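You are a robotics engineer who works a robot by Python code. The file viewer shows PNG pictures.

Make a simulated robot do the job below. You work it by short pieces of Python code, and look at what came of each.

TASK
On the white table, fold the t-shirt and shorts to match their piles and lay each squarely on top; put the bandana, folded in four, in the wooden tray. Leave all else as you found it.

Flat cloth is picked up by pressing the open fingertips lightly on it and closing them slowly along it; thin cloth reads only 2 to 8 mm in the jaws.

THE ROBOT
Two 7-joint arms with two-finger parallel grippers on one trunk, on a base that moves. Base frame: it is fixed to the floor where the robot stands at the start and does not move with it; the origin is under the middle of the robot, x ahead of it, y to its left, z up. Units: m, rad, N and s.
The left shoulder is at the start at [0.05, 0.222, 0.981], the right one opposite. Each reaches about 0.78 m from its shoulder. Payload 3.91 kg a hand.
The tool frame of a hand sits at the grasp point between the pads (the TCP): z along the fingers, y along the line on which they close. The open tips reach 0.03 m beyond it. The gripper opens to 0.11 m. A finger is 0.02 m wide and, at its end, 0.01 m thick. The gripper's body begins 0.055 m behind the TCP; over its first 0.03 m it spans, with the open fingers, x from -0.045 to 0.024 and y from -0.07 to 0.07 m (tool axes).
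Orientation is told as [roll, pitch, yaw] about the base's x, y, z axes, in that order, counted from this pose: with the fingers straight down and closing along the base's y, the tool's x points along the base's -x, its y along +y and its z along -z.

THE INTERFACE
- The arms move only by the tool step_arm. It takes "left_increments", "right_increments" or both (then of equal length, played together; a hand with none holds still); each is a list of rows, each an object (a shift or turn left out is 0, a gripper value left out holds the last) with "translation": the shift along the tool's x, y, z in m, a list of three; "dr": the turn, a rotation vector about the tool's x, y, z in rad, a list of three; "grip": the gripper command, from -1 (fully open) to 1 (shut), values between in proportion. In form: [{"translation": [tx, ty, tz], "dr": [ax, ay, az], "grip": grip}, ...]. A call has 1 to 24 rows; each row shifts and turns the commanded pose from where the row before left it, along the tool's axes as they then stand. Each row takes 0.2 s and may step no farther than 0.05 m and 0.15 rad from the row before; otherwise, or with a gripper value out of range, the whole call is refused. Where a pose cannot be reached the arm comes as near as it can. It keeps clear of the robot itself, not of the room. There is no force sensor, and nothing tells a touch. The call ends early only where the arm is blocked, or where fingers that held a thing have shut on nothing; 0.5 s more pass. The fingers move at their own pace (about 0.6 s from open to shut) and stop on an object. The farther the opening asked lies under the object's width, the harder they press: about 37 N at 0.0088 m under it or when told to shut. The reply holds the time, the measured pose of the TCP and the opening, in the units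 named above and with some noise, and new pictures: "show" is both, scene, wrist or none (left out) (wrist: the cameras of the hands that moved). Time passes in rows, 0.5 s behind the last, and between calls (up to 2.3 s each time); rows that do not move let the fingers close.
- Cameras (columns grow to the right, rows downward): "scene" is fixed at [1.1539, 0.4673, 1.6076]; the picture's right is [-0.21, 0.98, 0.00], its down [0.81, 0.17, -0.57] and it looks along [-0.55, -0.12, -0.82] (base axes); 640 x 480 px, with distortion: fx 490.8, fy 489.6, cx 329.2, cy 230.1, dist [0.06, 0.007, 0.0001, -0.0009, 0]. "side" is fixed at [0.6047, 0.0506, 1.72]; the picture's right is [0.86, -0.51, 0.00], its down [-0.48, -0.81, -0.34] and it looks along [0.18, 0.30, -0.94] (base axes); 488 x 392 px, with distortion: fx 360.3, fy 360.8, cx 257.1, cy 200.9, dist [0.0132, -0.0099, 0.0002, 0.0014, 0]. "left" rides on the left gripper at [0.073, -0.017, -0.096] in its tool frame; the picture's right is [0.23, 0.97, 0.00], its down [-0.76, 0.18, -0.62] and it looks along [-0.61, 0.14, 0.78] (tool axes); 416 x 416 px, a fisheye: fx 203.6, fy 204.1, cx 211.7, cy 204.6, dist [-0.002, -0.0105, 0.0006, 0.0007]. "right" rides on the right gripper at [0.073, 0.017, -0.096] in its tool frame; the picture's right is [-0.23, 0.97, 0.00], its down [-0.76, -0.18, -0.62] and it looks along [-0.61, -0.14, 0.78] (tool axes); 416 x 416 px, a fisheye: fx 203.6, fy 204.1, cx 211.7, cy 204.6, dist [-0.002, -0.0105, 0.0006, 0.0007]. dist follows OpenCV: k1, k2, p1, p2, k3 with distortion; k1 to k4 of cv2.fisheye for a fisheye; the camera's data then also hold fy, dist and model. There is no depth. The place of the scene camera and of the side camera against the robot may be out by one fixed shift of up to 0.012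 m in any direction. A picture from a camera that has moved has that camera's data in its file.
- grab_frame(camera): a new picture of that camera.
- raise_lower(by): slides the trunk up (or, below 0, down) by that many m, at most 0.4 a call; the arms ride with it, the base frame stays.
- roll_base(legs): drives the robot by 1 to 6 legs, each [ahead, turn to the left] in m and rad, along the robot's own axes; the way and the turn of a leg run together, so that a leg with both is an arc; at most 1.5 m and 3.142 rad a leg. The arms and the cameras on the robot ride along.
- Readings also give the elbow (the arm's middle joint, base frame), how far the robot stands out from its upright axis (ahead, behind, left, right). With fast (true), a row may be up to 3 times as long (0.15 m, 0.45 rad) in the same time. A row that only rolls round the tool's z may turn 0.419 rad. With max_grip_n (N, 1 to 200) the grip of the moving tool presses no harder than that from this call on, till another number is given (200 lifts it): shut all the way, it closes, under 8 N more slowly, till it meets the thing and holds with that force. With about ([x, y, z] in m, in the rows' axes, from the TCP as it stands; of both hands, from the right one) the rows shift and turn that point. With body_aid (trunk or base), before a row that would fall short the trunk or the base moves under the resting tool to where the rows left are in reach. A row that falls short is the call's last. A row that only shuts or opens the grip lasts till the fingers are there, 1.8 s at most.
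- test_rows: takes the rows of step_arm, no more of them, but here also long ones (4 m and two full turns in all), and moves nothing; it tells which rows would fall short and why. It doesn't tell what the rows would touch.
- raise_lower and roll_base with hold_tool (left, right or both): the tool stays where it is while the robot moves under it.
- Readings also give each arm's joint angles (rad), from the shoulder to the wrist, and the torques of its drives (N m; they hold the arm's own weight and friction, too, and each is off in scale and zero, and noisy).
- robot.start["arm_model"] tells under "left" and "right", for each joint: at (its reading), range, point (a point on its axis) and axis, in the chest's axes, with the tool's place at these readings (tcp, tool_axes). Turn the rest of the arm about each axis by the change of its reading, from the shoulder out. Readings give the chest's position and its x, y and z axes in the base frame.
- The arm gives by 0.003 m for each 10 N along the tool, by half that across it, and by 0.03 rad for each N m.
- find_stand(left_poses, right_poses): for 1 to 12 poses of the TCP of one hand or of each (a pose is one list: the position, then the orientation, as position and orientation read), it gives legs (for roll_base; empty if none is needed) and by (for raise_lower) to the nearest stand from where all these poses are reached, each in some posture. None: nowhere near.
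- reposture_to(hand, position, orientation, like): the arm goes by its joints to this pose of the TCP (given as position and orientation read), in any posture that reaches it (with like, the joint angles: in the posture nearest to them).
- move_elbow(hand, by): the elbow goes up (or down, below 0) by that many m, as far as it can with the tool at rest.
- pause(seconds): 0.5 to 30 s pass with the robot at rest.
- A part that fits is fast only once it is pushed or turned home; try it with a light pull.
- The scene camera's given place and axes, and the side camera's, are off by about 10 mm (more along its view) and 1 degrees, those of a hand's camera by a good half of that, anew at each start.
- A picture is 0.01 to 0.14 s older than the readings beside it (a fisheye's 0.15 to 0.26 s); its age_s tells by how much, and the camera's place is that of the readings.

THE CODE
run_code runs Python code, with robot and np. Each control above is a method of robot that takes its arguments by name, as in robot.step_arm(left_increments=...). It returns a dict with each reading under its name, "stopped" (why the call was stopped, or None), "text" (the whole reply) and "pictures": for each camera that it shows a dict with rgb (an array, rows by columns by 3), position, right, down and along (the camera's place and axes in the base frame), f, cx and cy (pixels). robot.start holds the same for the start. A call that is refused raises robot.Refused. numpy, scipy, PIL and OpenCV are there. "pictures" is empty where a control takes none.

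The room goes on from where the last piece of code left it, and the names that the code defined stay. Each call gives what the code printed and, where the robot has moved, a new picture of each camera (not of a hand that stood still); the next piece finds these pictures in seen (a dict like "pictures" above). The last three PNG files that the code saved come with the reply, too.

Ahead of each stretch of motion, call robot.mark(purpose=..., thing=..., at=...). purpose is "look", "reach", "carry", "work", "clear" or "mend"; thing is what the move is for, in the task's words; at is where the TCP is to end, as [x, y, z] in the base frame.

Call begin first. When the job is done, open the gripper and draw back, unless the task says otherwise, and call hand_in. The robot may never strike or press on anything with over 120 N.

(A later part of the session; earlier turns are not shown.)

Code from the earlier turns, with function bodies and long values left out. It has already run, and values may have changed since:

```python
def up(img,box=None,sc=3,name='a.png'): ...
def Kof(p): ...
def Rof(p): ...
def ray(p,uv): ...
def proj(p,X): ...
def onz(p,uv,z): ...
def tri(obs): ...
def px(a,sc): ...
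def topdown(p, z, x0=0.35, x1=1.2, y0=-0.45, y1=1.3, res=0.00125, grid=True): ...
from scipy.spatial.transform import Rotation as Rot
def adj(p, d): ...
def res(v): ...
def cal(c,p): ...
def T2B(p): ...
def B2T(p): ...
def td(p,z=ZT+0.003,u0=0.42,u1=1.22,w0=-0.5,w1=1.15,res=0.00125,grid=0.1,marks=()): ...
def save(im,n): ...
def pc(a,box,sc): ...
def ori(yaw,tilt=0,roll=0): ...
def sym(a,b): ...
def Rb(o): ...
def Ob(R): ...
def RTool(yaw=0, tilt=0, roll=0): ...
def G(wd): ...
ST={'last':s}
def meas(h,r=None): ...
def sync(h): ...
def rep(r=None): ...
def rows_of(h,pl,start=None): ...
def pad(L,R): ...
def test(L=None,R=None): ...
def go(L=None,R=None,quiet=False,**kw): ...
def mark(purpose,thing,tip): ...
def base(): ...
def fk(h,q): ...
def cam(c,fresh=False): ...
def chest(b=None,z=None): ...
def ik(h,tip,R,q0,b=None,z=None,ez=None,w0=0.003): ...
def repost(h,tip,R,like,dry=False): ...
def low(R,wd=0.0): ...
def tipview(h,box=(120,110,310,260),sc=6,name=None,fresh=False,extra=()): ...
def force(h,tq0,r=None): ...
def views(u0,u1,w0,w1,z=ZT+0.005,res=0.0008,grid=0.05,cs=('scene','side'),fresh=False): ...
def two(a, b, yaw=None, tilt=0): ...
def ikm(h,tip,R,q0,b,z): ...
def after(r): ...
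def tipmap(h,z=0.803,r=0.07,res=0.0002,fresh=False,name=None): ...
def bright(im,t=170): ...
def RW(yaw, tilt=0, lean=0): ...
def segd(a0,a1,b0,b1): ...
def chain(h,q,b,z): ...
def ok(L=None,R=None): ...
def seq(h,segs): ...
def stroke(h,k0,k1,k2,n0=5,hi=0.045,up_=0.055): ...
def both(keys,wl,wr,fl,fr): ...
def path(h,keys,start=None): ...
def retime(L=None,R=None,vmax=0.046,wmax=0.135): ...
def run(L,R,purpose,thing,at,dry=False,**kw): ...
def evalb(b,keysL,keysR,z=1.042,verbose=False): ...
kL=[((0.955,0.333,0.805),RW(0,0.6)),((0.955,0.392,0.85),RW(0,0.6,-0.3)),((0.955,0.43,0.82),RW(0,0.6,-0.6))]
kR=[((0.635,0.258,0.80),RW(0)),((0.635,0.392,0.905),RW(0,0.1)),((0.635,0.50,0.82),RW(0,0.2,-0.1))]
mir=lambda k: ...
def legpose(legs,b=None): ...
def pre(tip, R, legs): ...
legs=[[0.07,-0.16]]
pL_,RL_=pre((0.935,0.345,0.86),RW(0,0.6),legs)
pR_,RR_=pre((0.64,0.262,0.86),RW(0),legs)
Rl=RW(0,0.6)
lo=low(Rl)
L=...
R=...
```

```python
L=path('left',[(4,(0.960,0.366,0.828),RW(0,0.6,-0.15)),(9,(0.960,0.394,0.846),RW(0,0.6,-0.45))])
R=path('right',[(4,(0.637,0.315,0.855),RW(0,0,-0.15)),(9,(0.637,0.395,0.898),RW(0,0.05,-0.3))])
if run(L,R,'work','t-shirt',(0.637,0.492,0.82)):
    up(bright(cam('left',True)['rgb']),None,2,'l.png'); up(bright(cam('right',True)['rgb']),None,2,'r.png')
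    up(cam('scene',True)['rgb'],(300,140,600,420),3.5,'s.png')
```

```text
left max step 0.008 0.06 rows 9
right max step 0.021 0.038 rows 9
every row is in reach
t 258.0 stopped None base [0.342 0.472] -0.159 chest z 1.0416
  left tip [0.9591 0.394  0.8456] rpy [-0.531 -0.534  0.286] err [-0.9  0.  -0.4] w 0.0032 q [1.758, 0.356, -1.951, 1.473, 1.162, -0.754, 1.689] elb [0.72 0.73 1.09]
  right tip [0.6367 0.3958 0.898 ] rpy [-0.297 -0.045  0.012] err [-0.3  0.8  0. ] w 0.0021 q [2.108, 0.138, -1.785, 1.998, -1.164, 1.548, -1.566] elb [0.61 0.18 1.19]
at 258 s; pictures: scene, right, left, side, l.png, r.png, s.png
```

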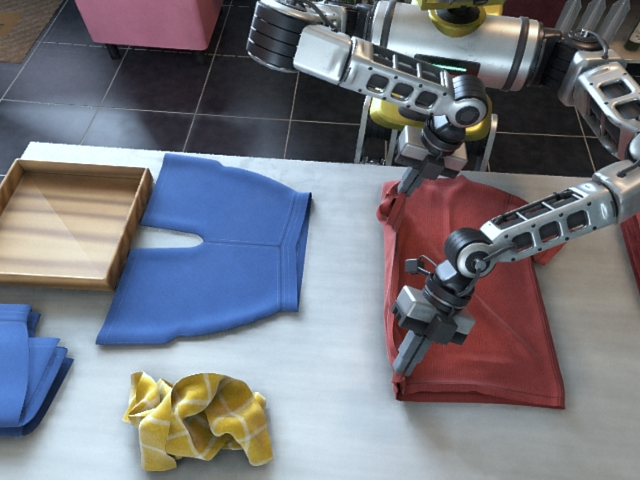

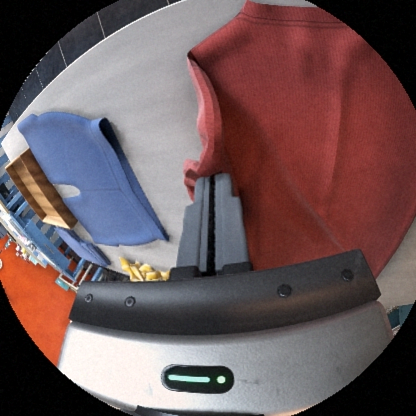

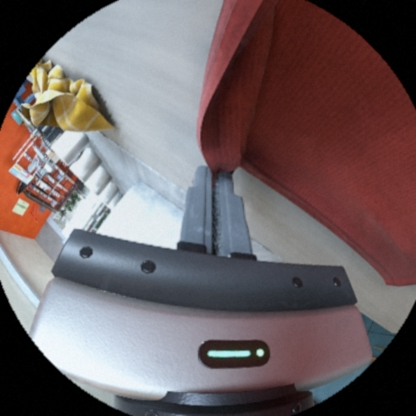

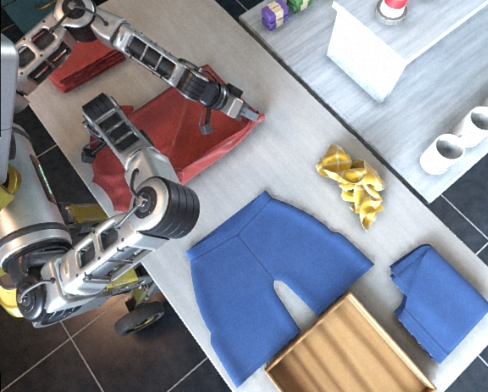

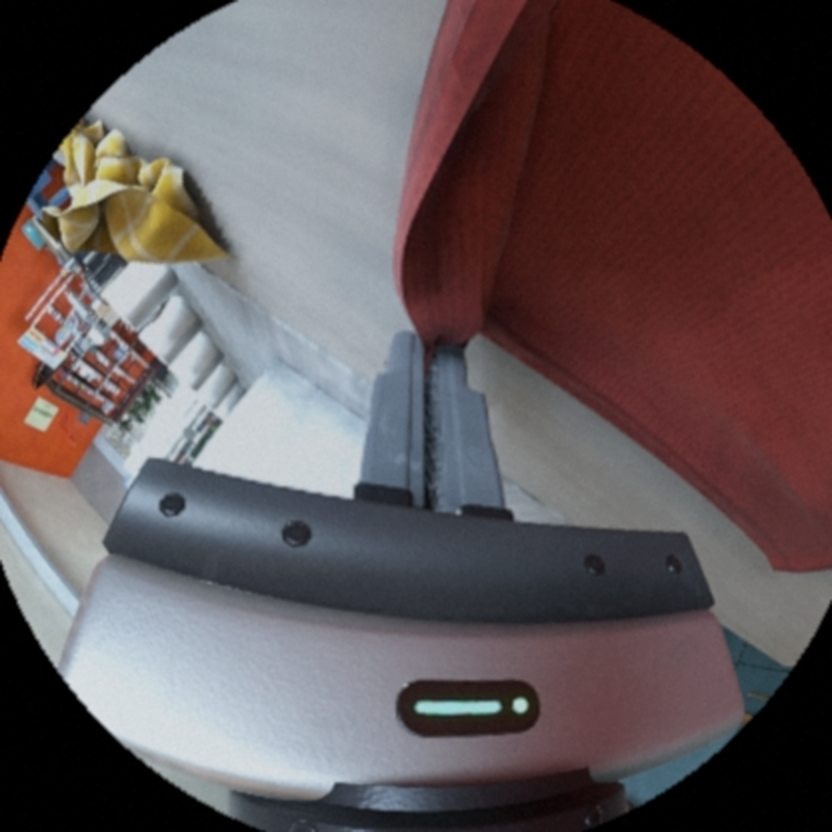

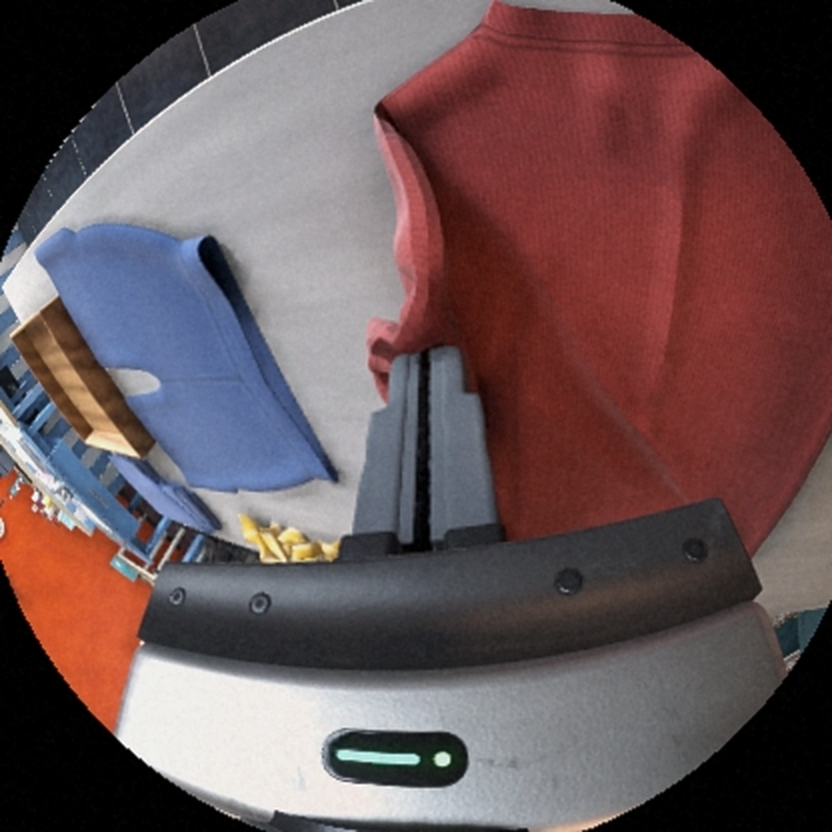

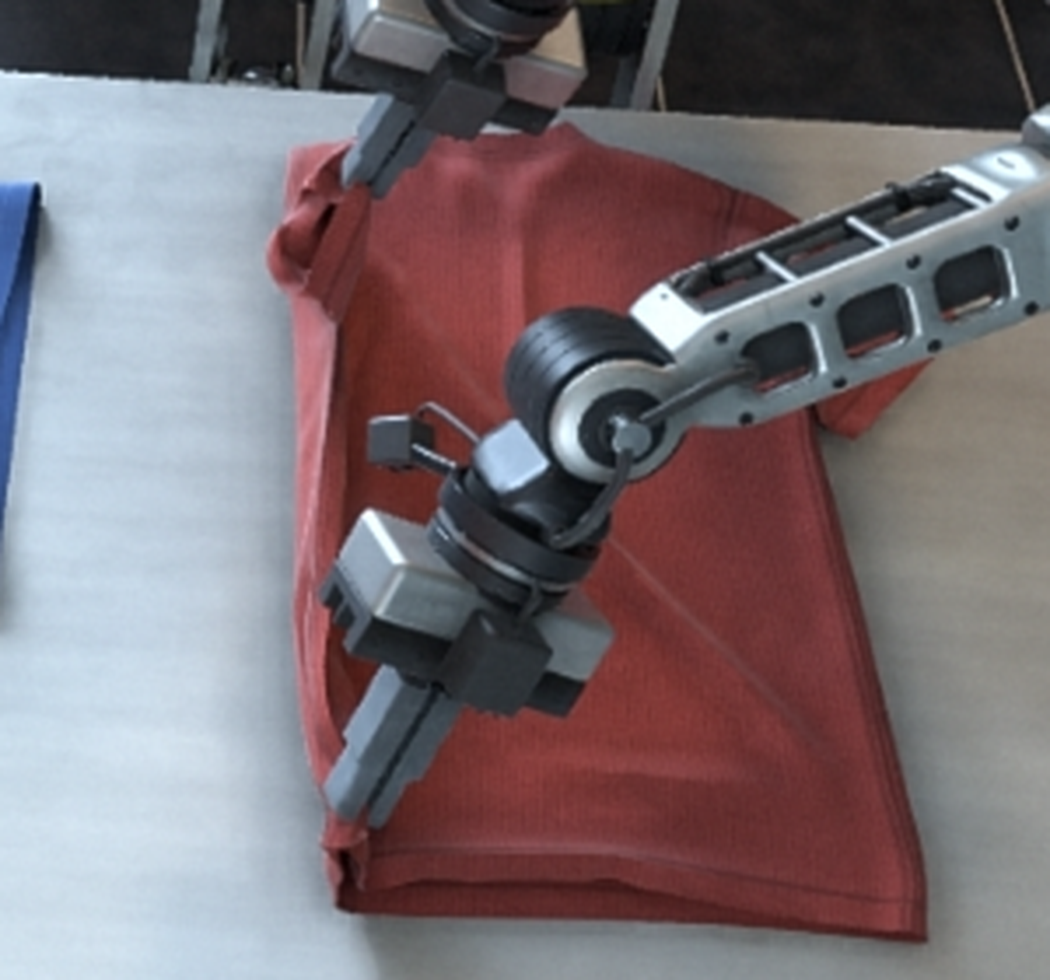

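```python
L=path('left',[(5,(0.960,0.418,0.838),RW(0,0.6,-0.68)),(10,(0.960,0.432,0.820),RW(0,0.6,-0.85))])
R=path('right',[(5,(0.637,0.455,0.868),RW(0,0.1,-0.35)),(10,(0.637,0.492,0.822),RW(0,0.15,-0.35))])
if run(L,R,'work','t-shirt',(0.637,0.492,0.822)):
    views(0.45,1.05,0.25,0.8,res=0.0007,fresh=True)
    up(bright(cam('right',True)['rgb']),None,2,'r.png')
```

```text
left max step 0.007 0.046 rows 10
right max step 0.015 0.014 rows 10
every row is in reach
t 260.6 stopped None base [0.342 0.472] -0.159 chest z 1.042
  left tip [0.9591 0.4322 0.8199] rpy [-0.944 -0.386  0.472] err [-0.9  0.2 -0.1] w 0.0032 q [1.506, 0.651, -1.817, 1.6, 0.834, -0.391, 1.902] elb [0.7  0.81 1.02]
  right tip [0.6363 0.4927 0.8217] rpy [-0.353 -0.14   0.053] err [-0.7  0.7 -0.3] w 0.0021 q [2.002, -0.295, -1.887, 1.752, -1.292, 1.457, -1.41] elb [0.63 0.31 1.15]
at 262 s; pictures: scene, right, left, side, v_scene.png, v_side.png, r.png
```

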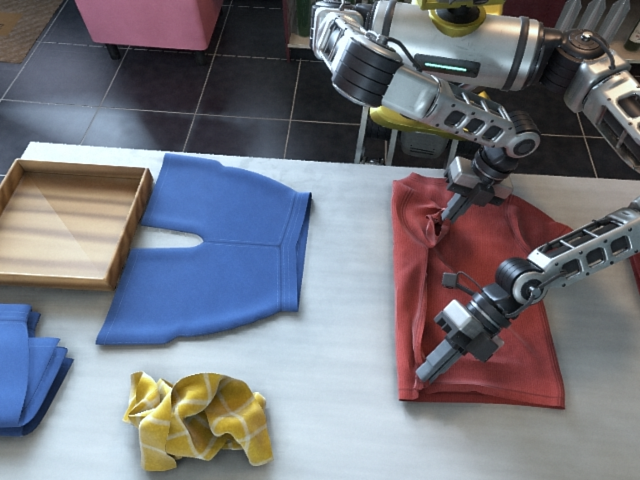

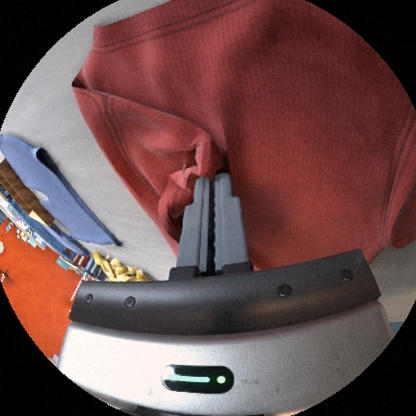

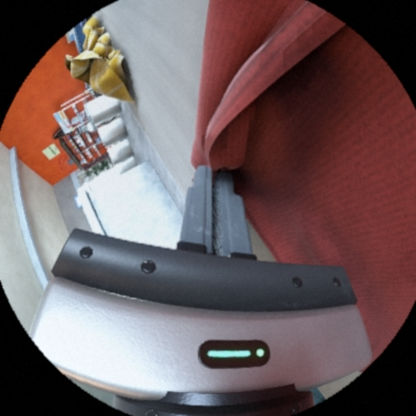

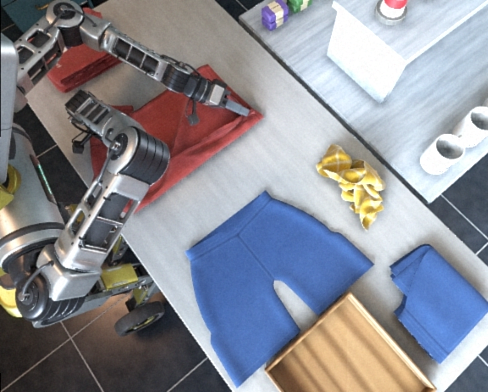

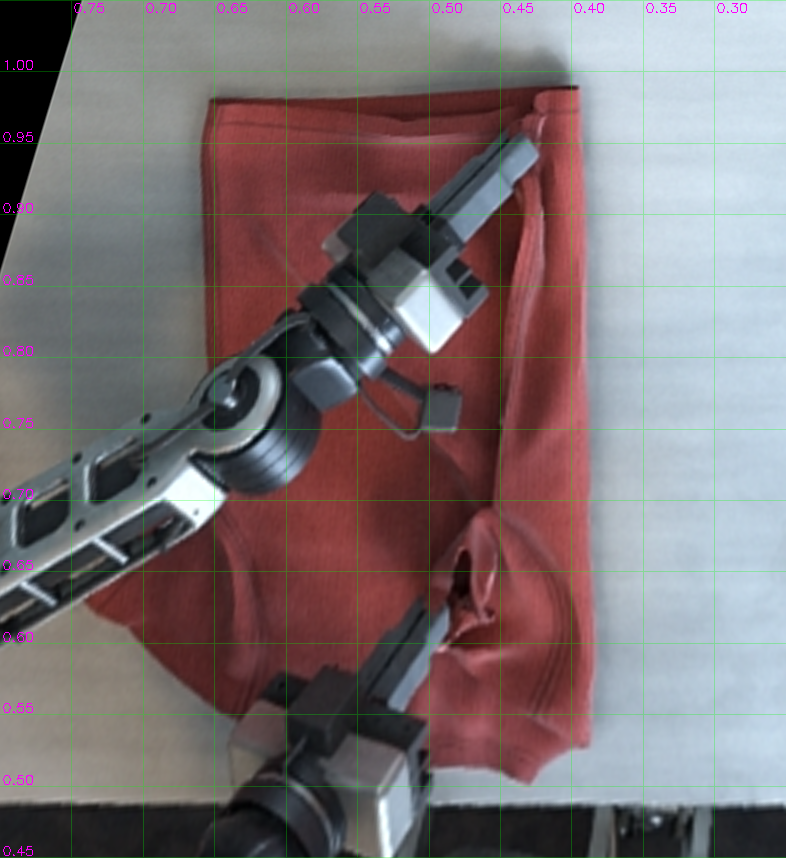

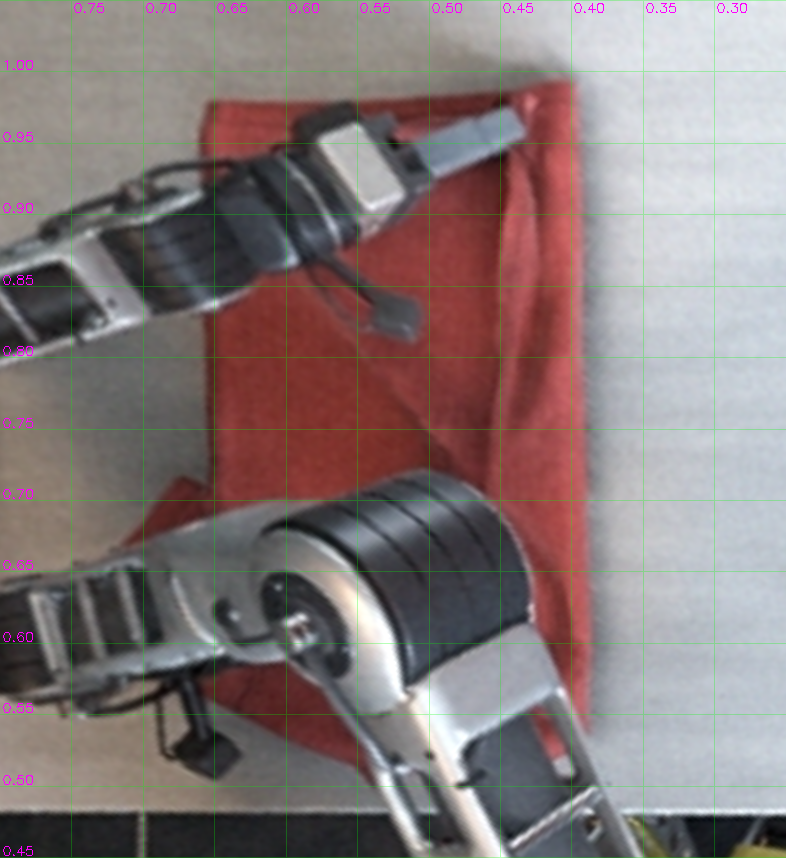

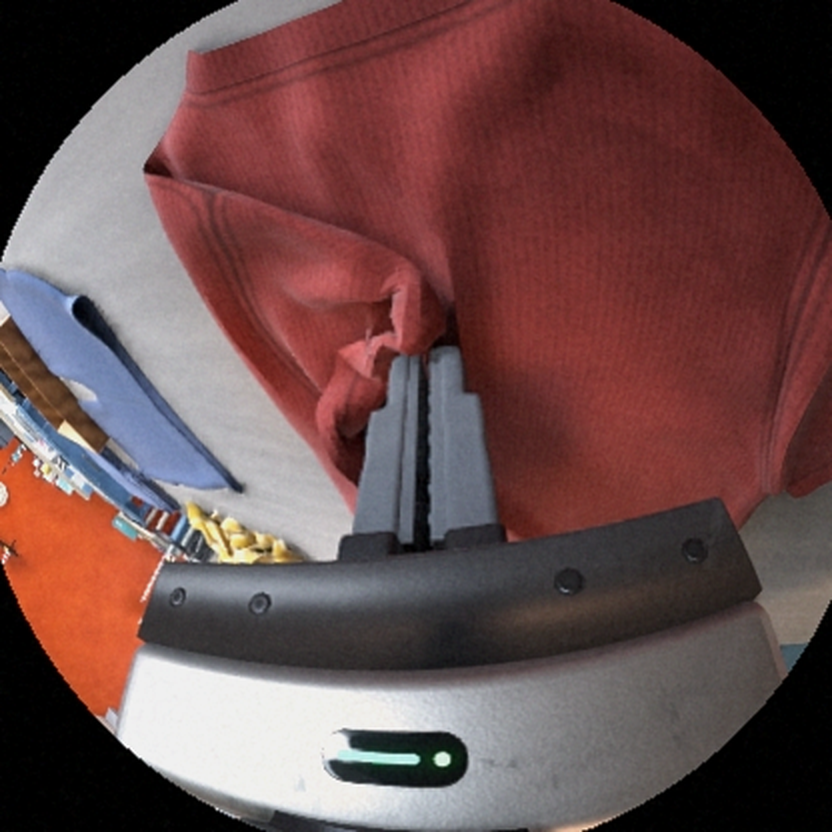

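```python
L=seq('left',[[(2,(0.960,0.434,0.822),None,0.016)],[(3,(0.950,0.455,0.85),RW(0,0.6,-0.55)),(8,(0.945,0.415,0.865),RW(0,0.6),0.004)]])
R=seq('right',[[(2,(0.637,0.494,0.823),None,0.02)],[(3,(0.635,0.503,0.865),RW(0,0.1,-0.2)),(8,(0.63,0.425,0.868),RW(0),0.004)]])
if run(L,R,'work','t-shirt',(0.63,0.425,0.868)):
    views(0.45,1.05,0.25,0.8,res=0.0007,z=0.808,fresh=True,cs=('scene',))
    tipmap('left',z=0.81,r=0.09,fresh=True); tipmap('right',z=0.81,r=0.11,res=0.00025,fresh=True)
```

```text
left max step 0.015 0.11 rows 10
right max step 0.022 0.053 rows 10
every row is in reach
t 266.9 stopped None base [0.342 0.472] -0.159 chest z 1.0418
  left tip [0.9438 0.4147 0.8653] rpy [ 0.007 -0.599 -0.002] err [-1.2 -0.3  0.3] w 0.0046 q [1.906, 0.154, -2.044, 1.379, 1.363, -1.119, 1.477] elb [0.71 0.67 1.13]
  right tip [0.6286 0.4255 0.8672] rpy [ 0.    -0.003 -0.001] err [-1.4  0.5 -0.8] w 0.0042 q [1.981, 0.264, -1.763, 2.093, -1.264, 1.314, -1.545] elb [0.62 0.15 1.16]
at 267 s; pictures: scene, right, left, side, v_scene.png, m_left.png, m_right.png
```

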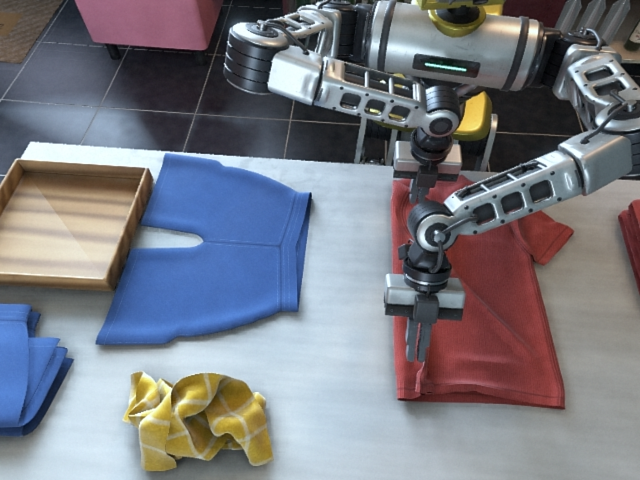

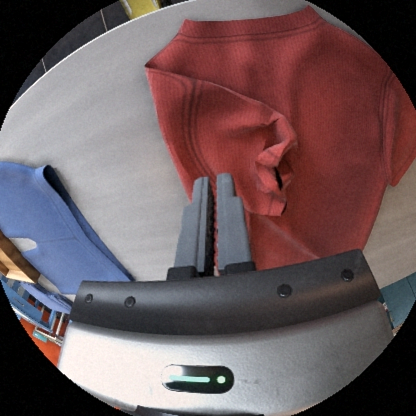

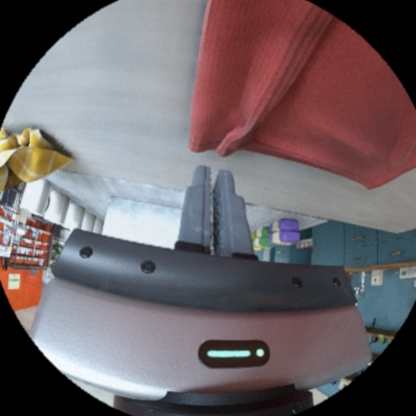

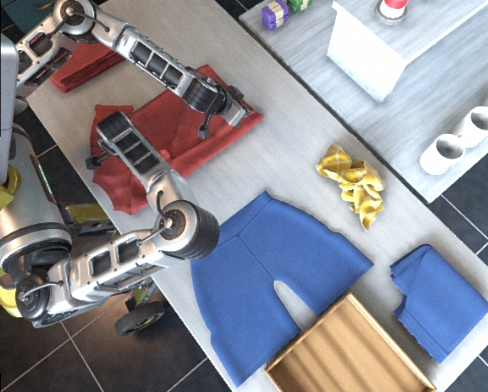

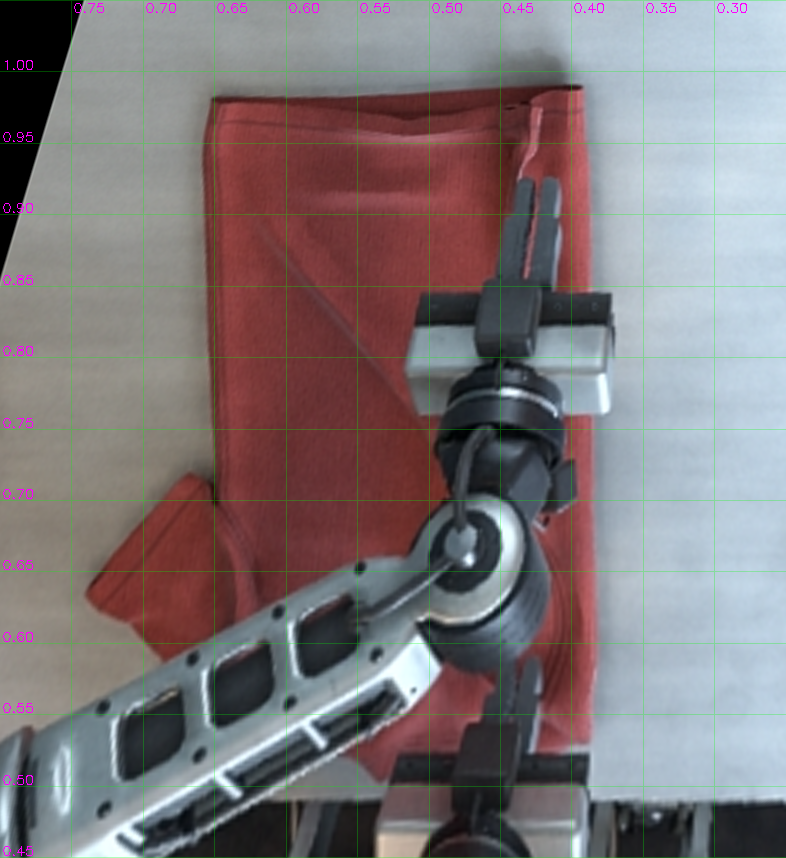

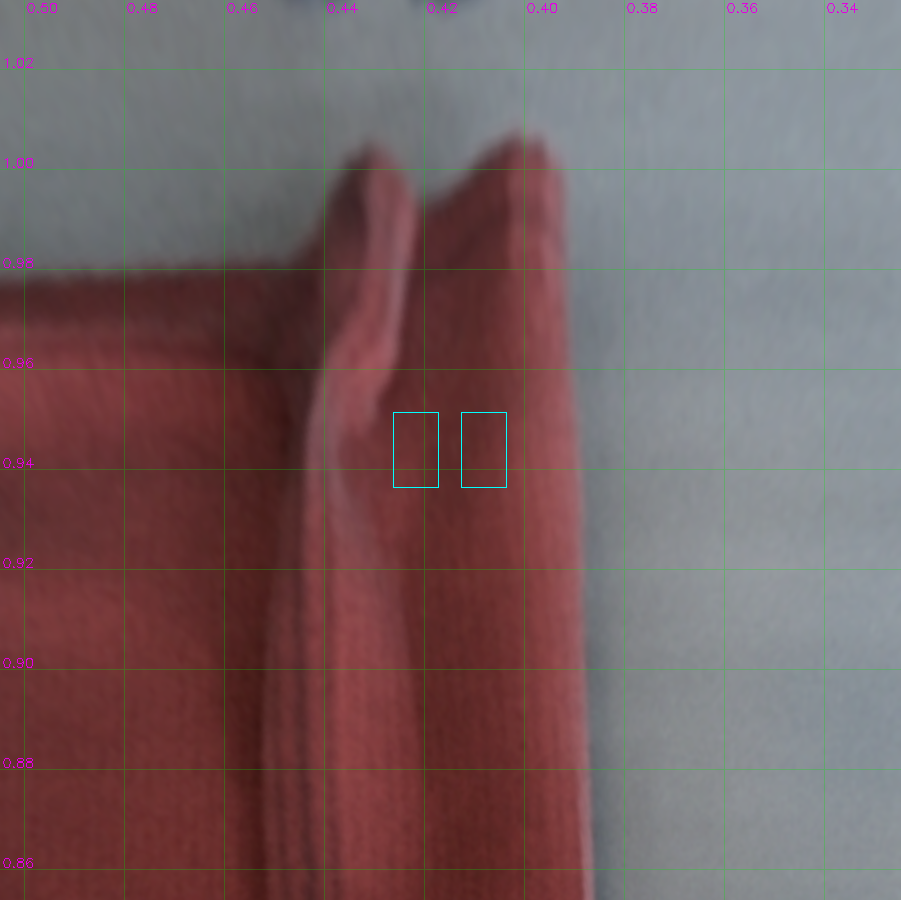

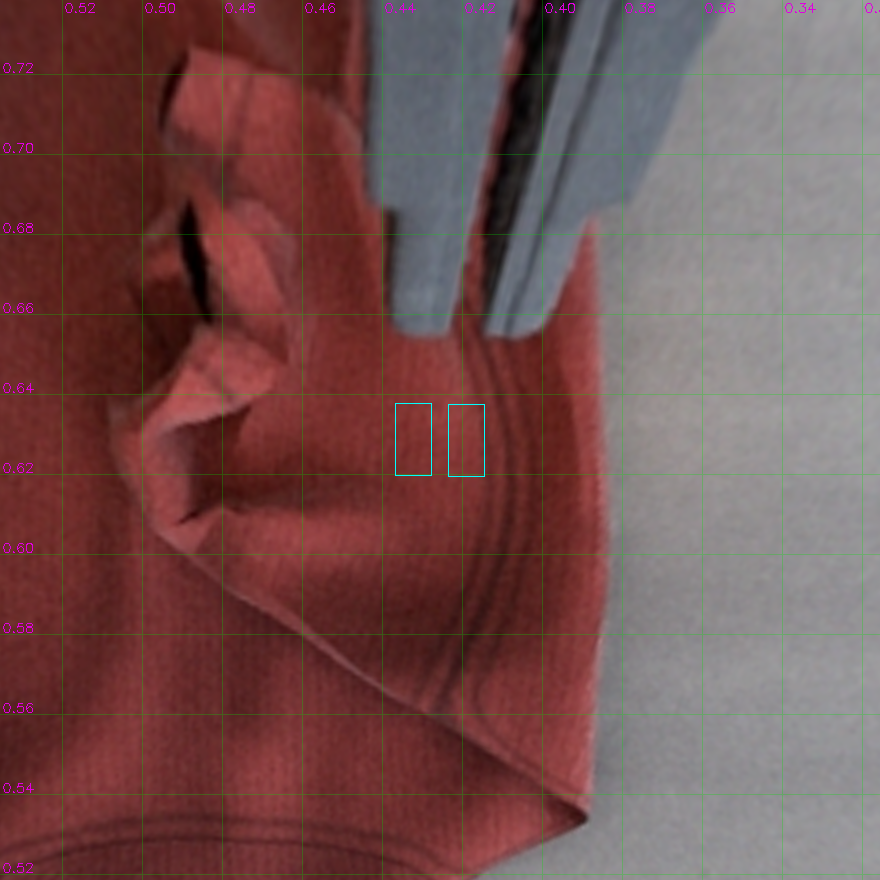

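```python
lo=low(RW(0,0.6))
def spread(h,a,b,za,zb,yaw,tilt=0,pin='a',n0=4,hi=None,ns=9,up_=0.05,g0=0.004):
    # pin finger at a, stroking finger goes from beside it to b
    a=np.array(a,float);b=np.array(b,float);d=(b-a)/np.linalg.norm(b-a);lo=0.01*abs(np.sin(tilt))
    def k(s,z):
        A=np.r_[a,za+lo];B_=np.r_[a+s*d,z+lo]
        return two(A,B_,yaw,tilt) if pin=='a' else two(B_,A,yaw,tilt)
    S=np.linalg.norm(b-a)
    return k(0.01+g0,za+0.001),k(0.01+g0+0.3*(S-0.014),za+0.7*(zb-za)),k(S,zb)
kl=spread('left',(0.964,0.402),(0.966,0.485),0.803,0.808,0,0.6)
kr=spread('right',(0.615,0.428),(0.643,0.538),0.803,0.808,0,0)
def stroke2(h,k,n0=4,hi=0.025,start=None,up_=0.05):
    k0,k1,k2=k; out=[]
    for ks in [[(n0,k0[0]+[0,0,hi],k0[1],k0[2]),(n0+3,k0[0])],[(1,None),(4,)+k1,(10,)+k2],[(1,None),(4,k2[0]+[0,0,up_])]]:
        out+=path(h,ks,out[-1] if out else start)
    return out
L=stroke2('left',kl,n0=3);R=stroke2('right',kr,n0=3)
if run(L,R,'work','t-shirt',kr[2][0]):
    views(0.45,1.05,0.25,0.8,res=0.0007,z=0.808,fresh=True,cs=('scene',))
    up(bright(cam('left',True)['rgb']),None,2,'l.png'); up(bright(cam('right',True)['rgb']),None,2,'r.png')
```

```text
left max step 0.021 0.025 rows 20
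right max step 0.021 0.086 rows 20
every row is in reach
t 271.4 stopped None base [0.342 0.472] -0.159 chest z 1.043
  left tip [0.9641 0.4434 0.8612] rpy [ 0.07  -0.595 -0.067] err [-0.9 -0.1  0.1] w 0.0729 q [1.897, 0.195, -2.075, 1.349, 1.368, -1.098, 1.365] elb [0.71 0.68 1.13]
  right tip [0.628  0.4834 0.8555] rpy [ 0.045 -0.004 -0.254] err [-1.   0.4  0. ] w 0.1036 q [1.955, 0.087, -1.763, 1.986, -1.29, 1.241, -1.22] elb [0.63 0.2  1.15]
at 271 s; pictures: scene, right, left, side, v_scene.png, l.png, r.png
```

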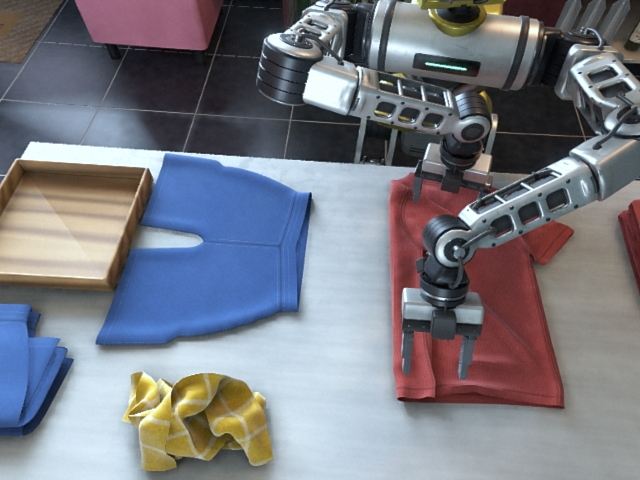

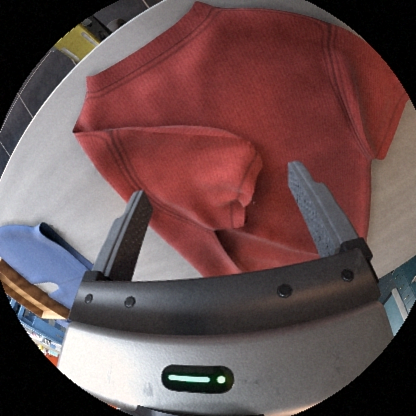

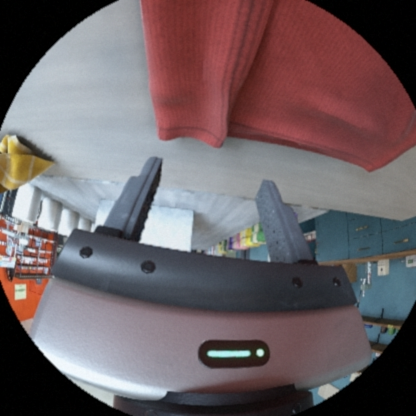

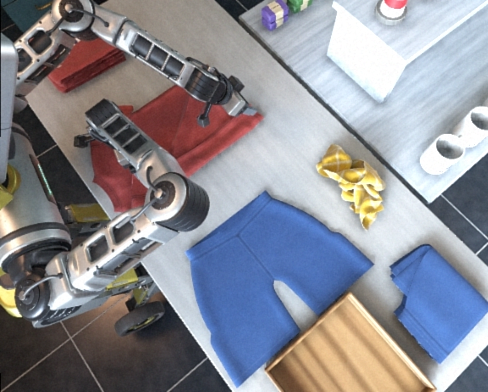

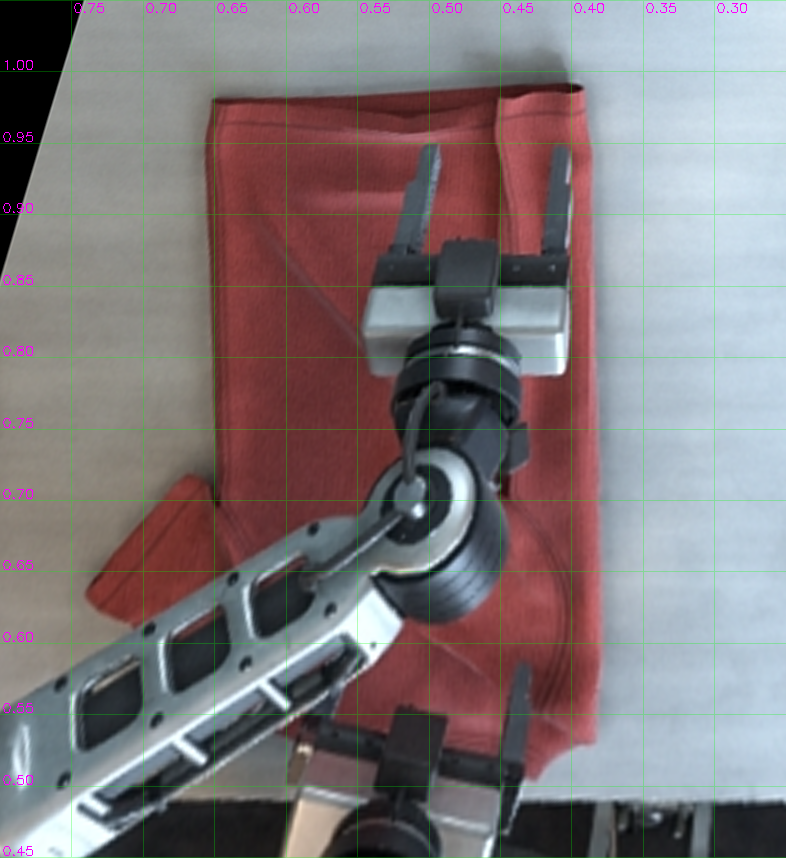

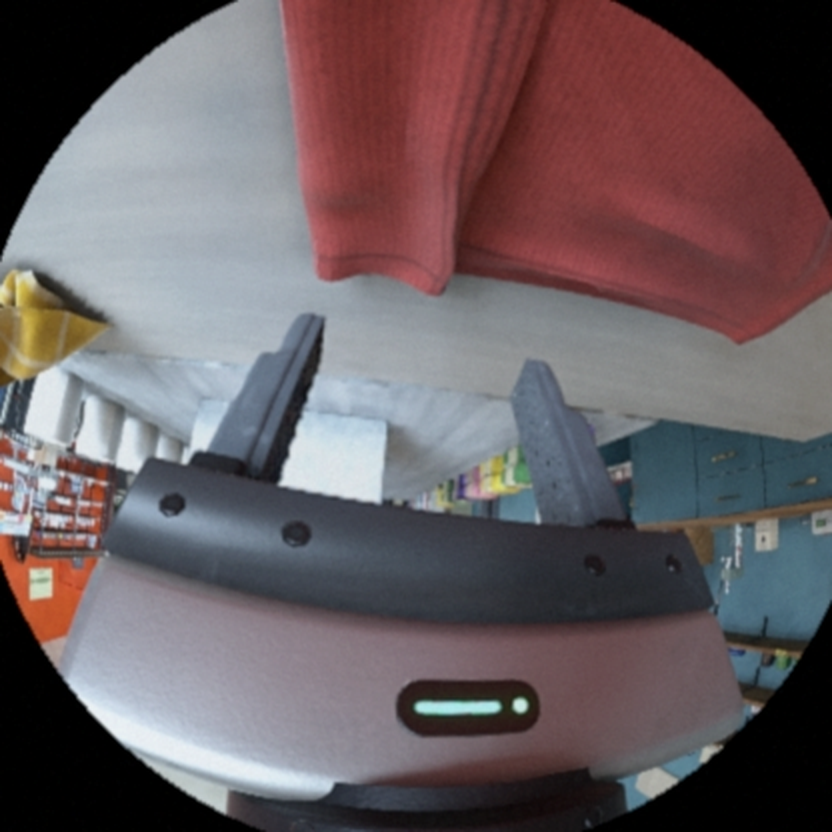

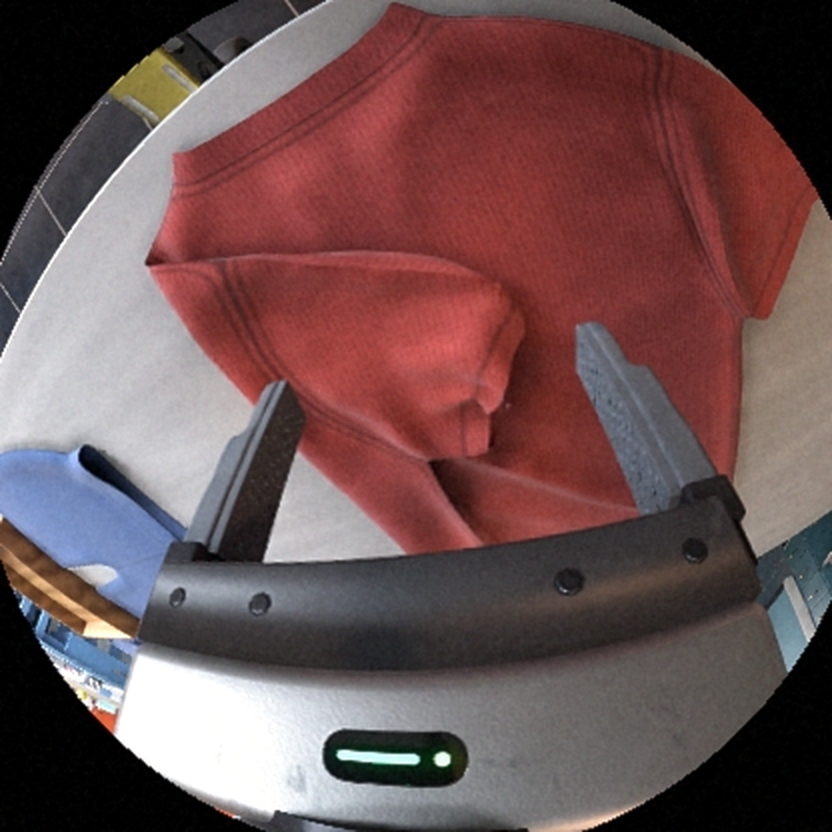

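```python
legs=[[0.0,0.36]]
pL_,RL_=pre((0.638,0.712,0.86),RW(0),legs); pR_,RR_=pre((0.94,0.635,0.86),RW(0,0.6),legs)
print(pL_,pR_)
L=path('left',[(6,(0.86,0.61,0.875),RW(-0.2,0.35),0.05),(13,pL_,RL_,0.035)])
R=path('right',[(5,(0.70,0.345,0.875),RW(-0.3,0.15),0.06),(14,pR_,RR_,0.036)])
if run(L,R,'reach','t-shirt',(0.96,0.64,0.805)):
    after(robot.roll_base(legs=legs))
    tipmap('left',r=0.08,fresh=True); tipmap('right',r=0.08,fresh=True)
    views(0.45,1.05,0.25,0.8,res=0.0007,fresh=True,cs=('scene',))
```

```text
[0.70345611 0.59238216 0.86      ] [0.95897184 0.41393129 0.86      ]
left max step 0.041 0.055 rows 14
right max step 0.038 0.052 rows 14
every row is in reach
t 274.6 stopped None base [0.342 0.472] -0.159 chest z 1.042
  left tip [0.7028 0.593  0.8597] rpy [ 0.     0.    -0.364] err [-0.6  0.6 -0.3] w 0.0349 q [2.142, 0.853, -2.066, 2.231, 1.838, -1.318, 1.044] elb [0.64 0.87 1.15]
  right tip [0.9578 0.4145 0.8595] rpy [-0.004 -0.602 -0.362] err [-1.2  0.5 -0.5] w 0.0356 q [1.808, -0.119, -1.998, 1.03, -1.74, 1.187, -1.695] elb [0.65 0.25 1.1 ]
t 276.4 stopped None base [0.343 0.474] 0.204 chest z 1.042
  left tip [0.6374 0.7122 0.8597] rpy [ 0.     0.    -0.002] err [0. 0. 0.] w 0.0349 q [2.14, 0.853, -2.065, 2.231, 1.836, -1.318, 1.044] elb [0.48 0.95 1.15]
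  right tip [0.9385 0.6348 0.8595] rpy [ 0.    -0.602  0.005] err [0. 0. 0.] w 0.0356 q [1.812, -0.11, -1.997, 1.044, -1.744, 1.18, -1.696] elb [0.71 0.37 1.1 ]
at 276 s; pictures: scene, right, left, side, m_left.png, m_right.png, v_scene.png
```

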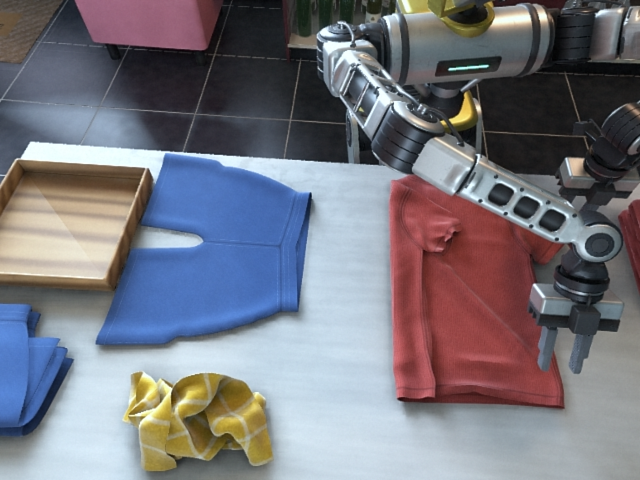

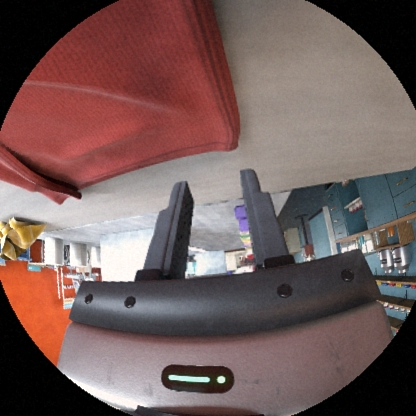

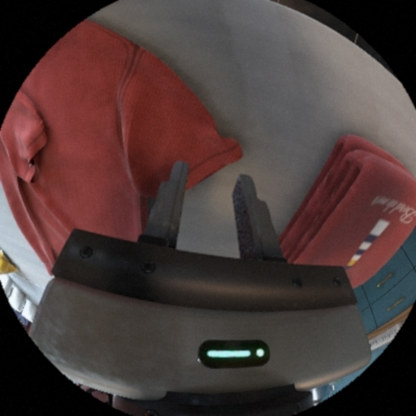

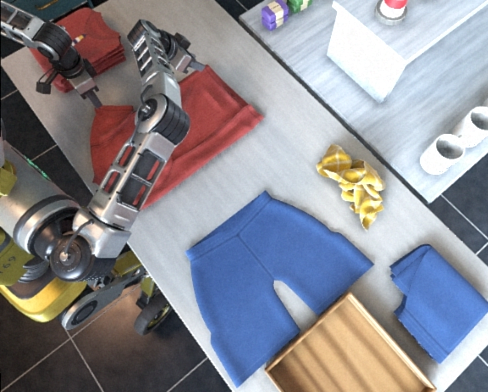

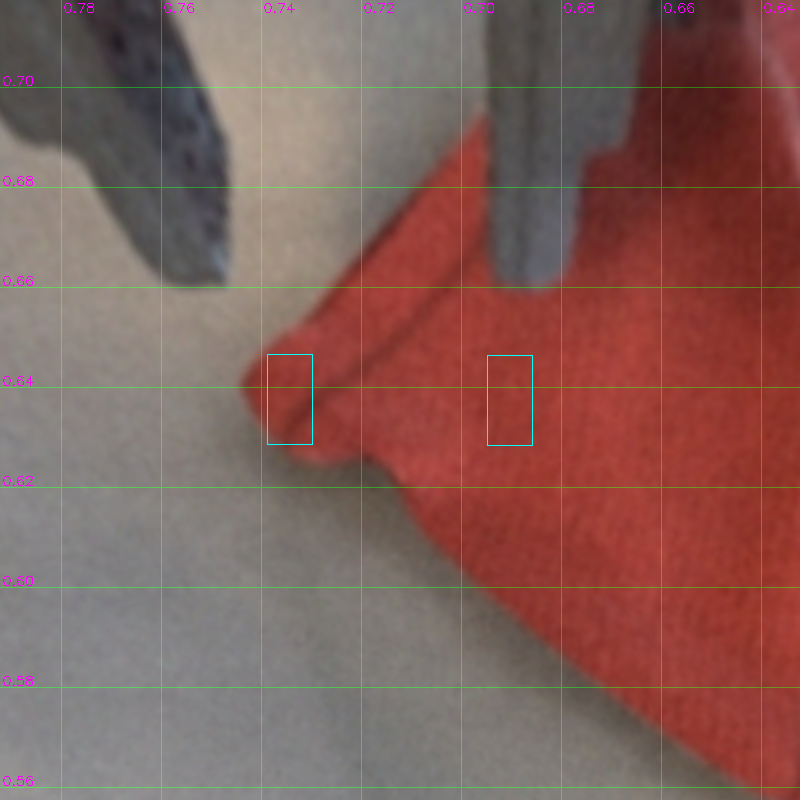

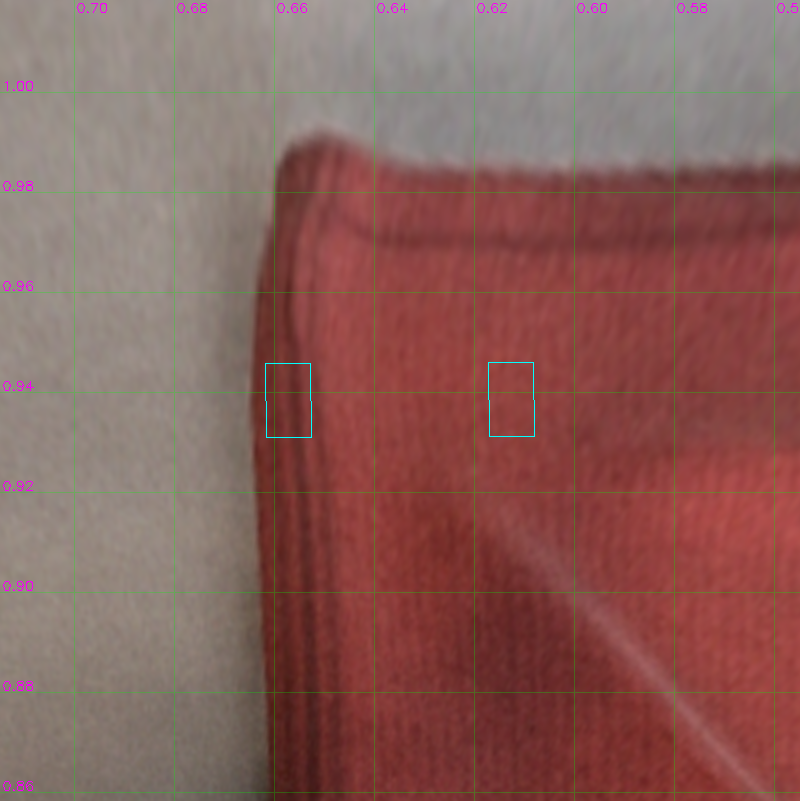

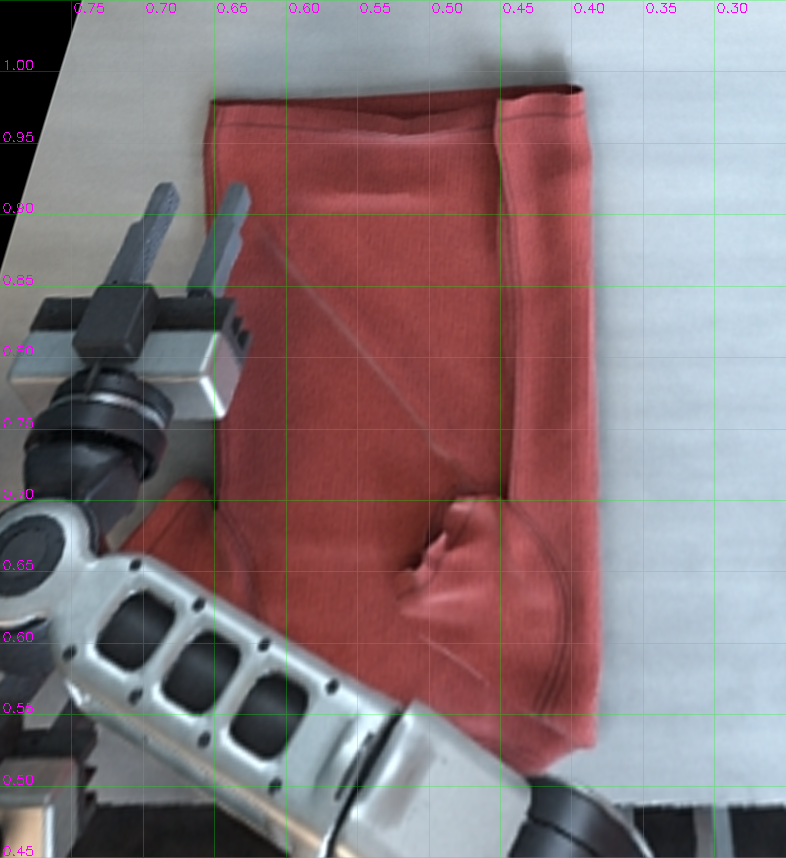

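```python
Rr=RW(0,0.6); lo=low(Rr)
R=seq('right',[[(3,(0.958,0.640,0.828),Rr,0.034),(6,(0.961,0.640,0.8000+lo))],[(1,None),(8,(0.961,0.625,0.8000+lo),Rr,0.0),(10,None)]])
L=seq('left',[[(3,(0.636,0.712,0.825),RW(0),0.035),(6,(0.636,0.712,0.7998))],[(1,None),(8,(0.636,0.6965,0.7998),RW(0),0.0),(10,None)]])
if run(L,R,'reach','t-shirt',(0.961,0.625,0.806)):
    r=ST['last']
    if min(r['left_gripper_width'],r['right_gripper_width'])>0.0015:
        R=path('right',[(4,(0.961,0.612,0.828),RW(0,0.6,0.15)),(9,(0.961,0.584,0.846),RW(0,0.6,0.45))])
        L=path('left',[(4,(0.636,0.661,0.857),RW(0,0,0.15)),(9,(0.636,0.576,0.902),RW(0,0.05,0.3))])
        run(L,R,'work','t-shirt',(0.636,0.461,0.825))
    up(bright(cam('left',True)['rgb']),None,2,'l.png'); up(bright(cam('right',True)['rgb']),None,2,'r.png')
    up(cam('scene',True)['rgb'],(340,140,640,420),3.5,'s.png')
```

```text
left max step 0.013 0.001 rows 16
right max step 0.014 0.002 rows 16
every row is in reach
t 285.2 stopped None base [0.343 0.474] 0.204 chest z 1.0427
  left tip [0.6363 0.6966 0.8022] rpy [ 0.    -0.005  0.003] err [0.3 0.1 2.4] w 0.0022 q [2.004, 0.773, -2.135, 2.243, 1.662, -1.189, 1.162] elb [0.51 0.93 1.13]
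  right tip [0.9611 0.6269 0.8082] rpy [ 0.005 -0.604 -0.002] err [0.1 1.9 2.6] w 0.0048 q [1.691, -0.127, -2.047, 0.929, -1.792, 1.087, -1.723] elb [0.71 0.38 1.07]
left max step 0.022 0.038 rows 9
right max step 0.008 0.06 rows 9
every row is in reach
t 287.5 stopped None base [0.343 0.474] 0.204 chest z 1.0417
  left tip [0.6354 0.5764 0.9025] rpy [ 0.298 -0.047 -0.011] err [-0.6  0.4  0.5] w 0.0022 q [2.203, 0.162, -1.859, 2.026, 2.014, -1.475, 1.475] elb [0.58 0.78 1.21]
  right tip [0.9606 0.584  0.8462] rpy [ 0.529 -0.531 -0.287] err [-0.4  0.   0.2] w 0.0029 q [1.772, 0.318, -1.974, 1.436, -1.972, 0.768, -1.395] elb [0.73 0.25 1.09]
at 289 s; pictures: scene, right, left, side, l.png, r.png, s.png
```

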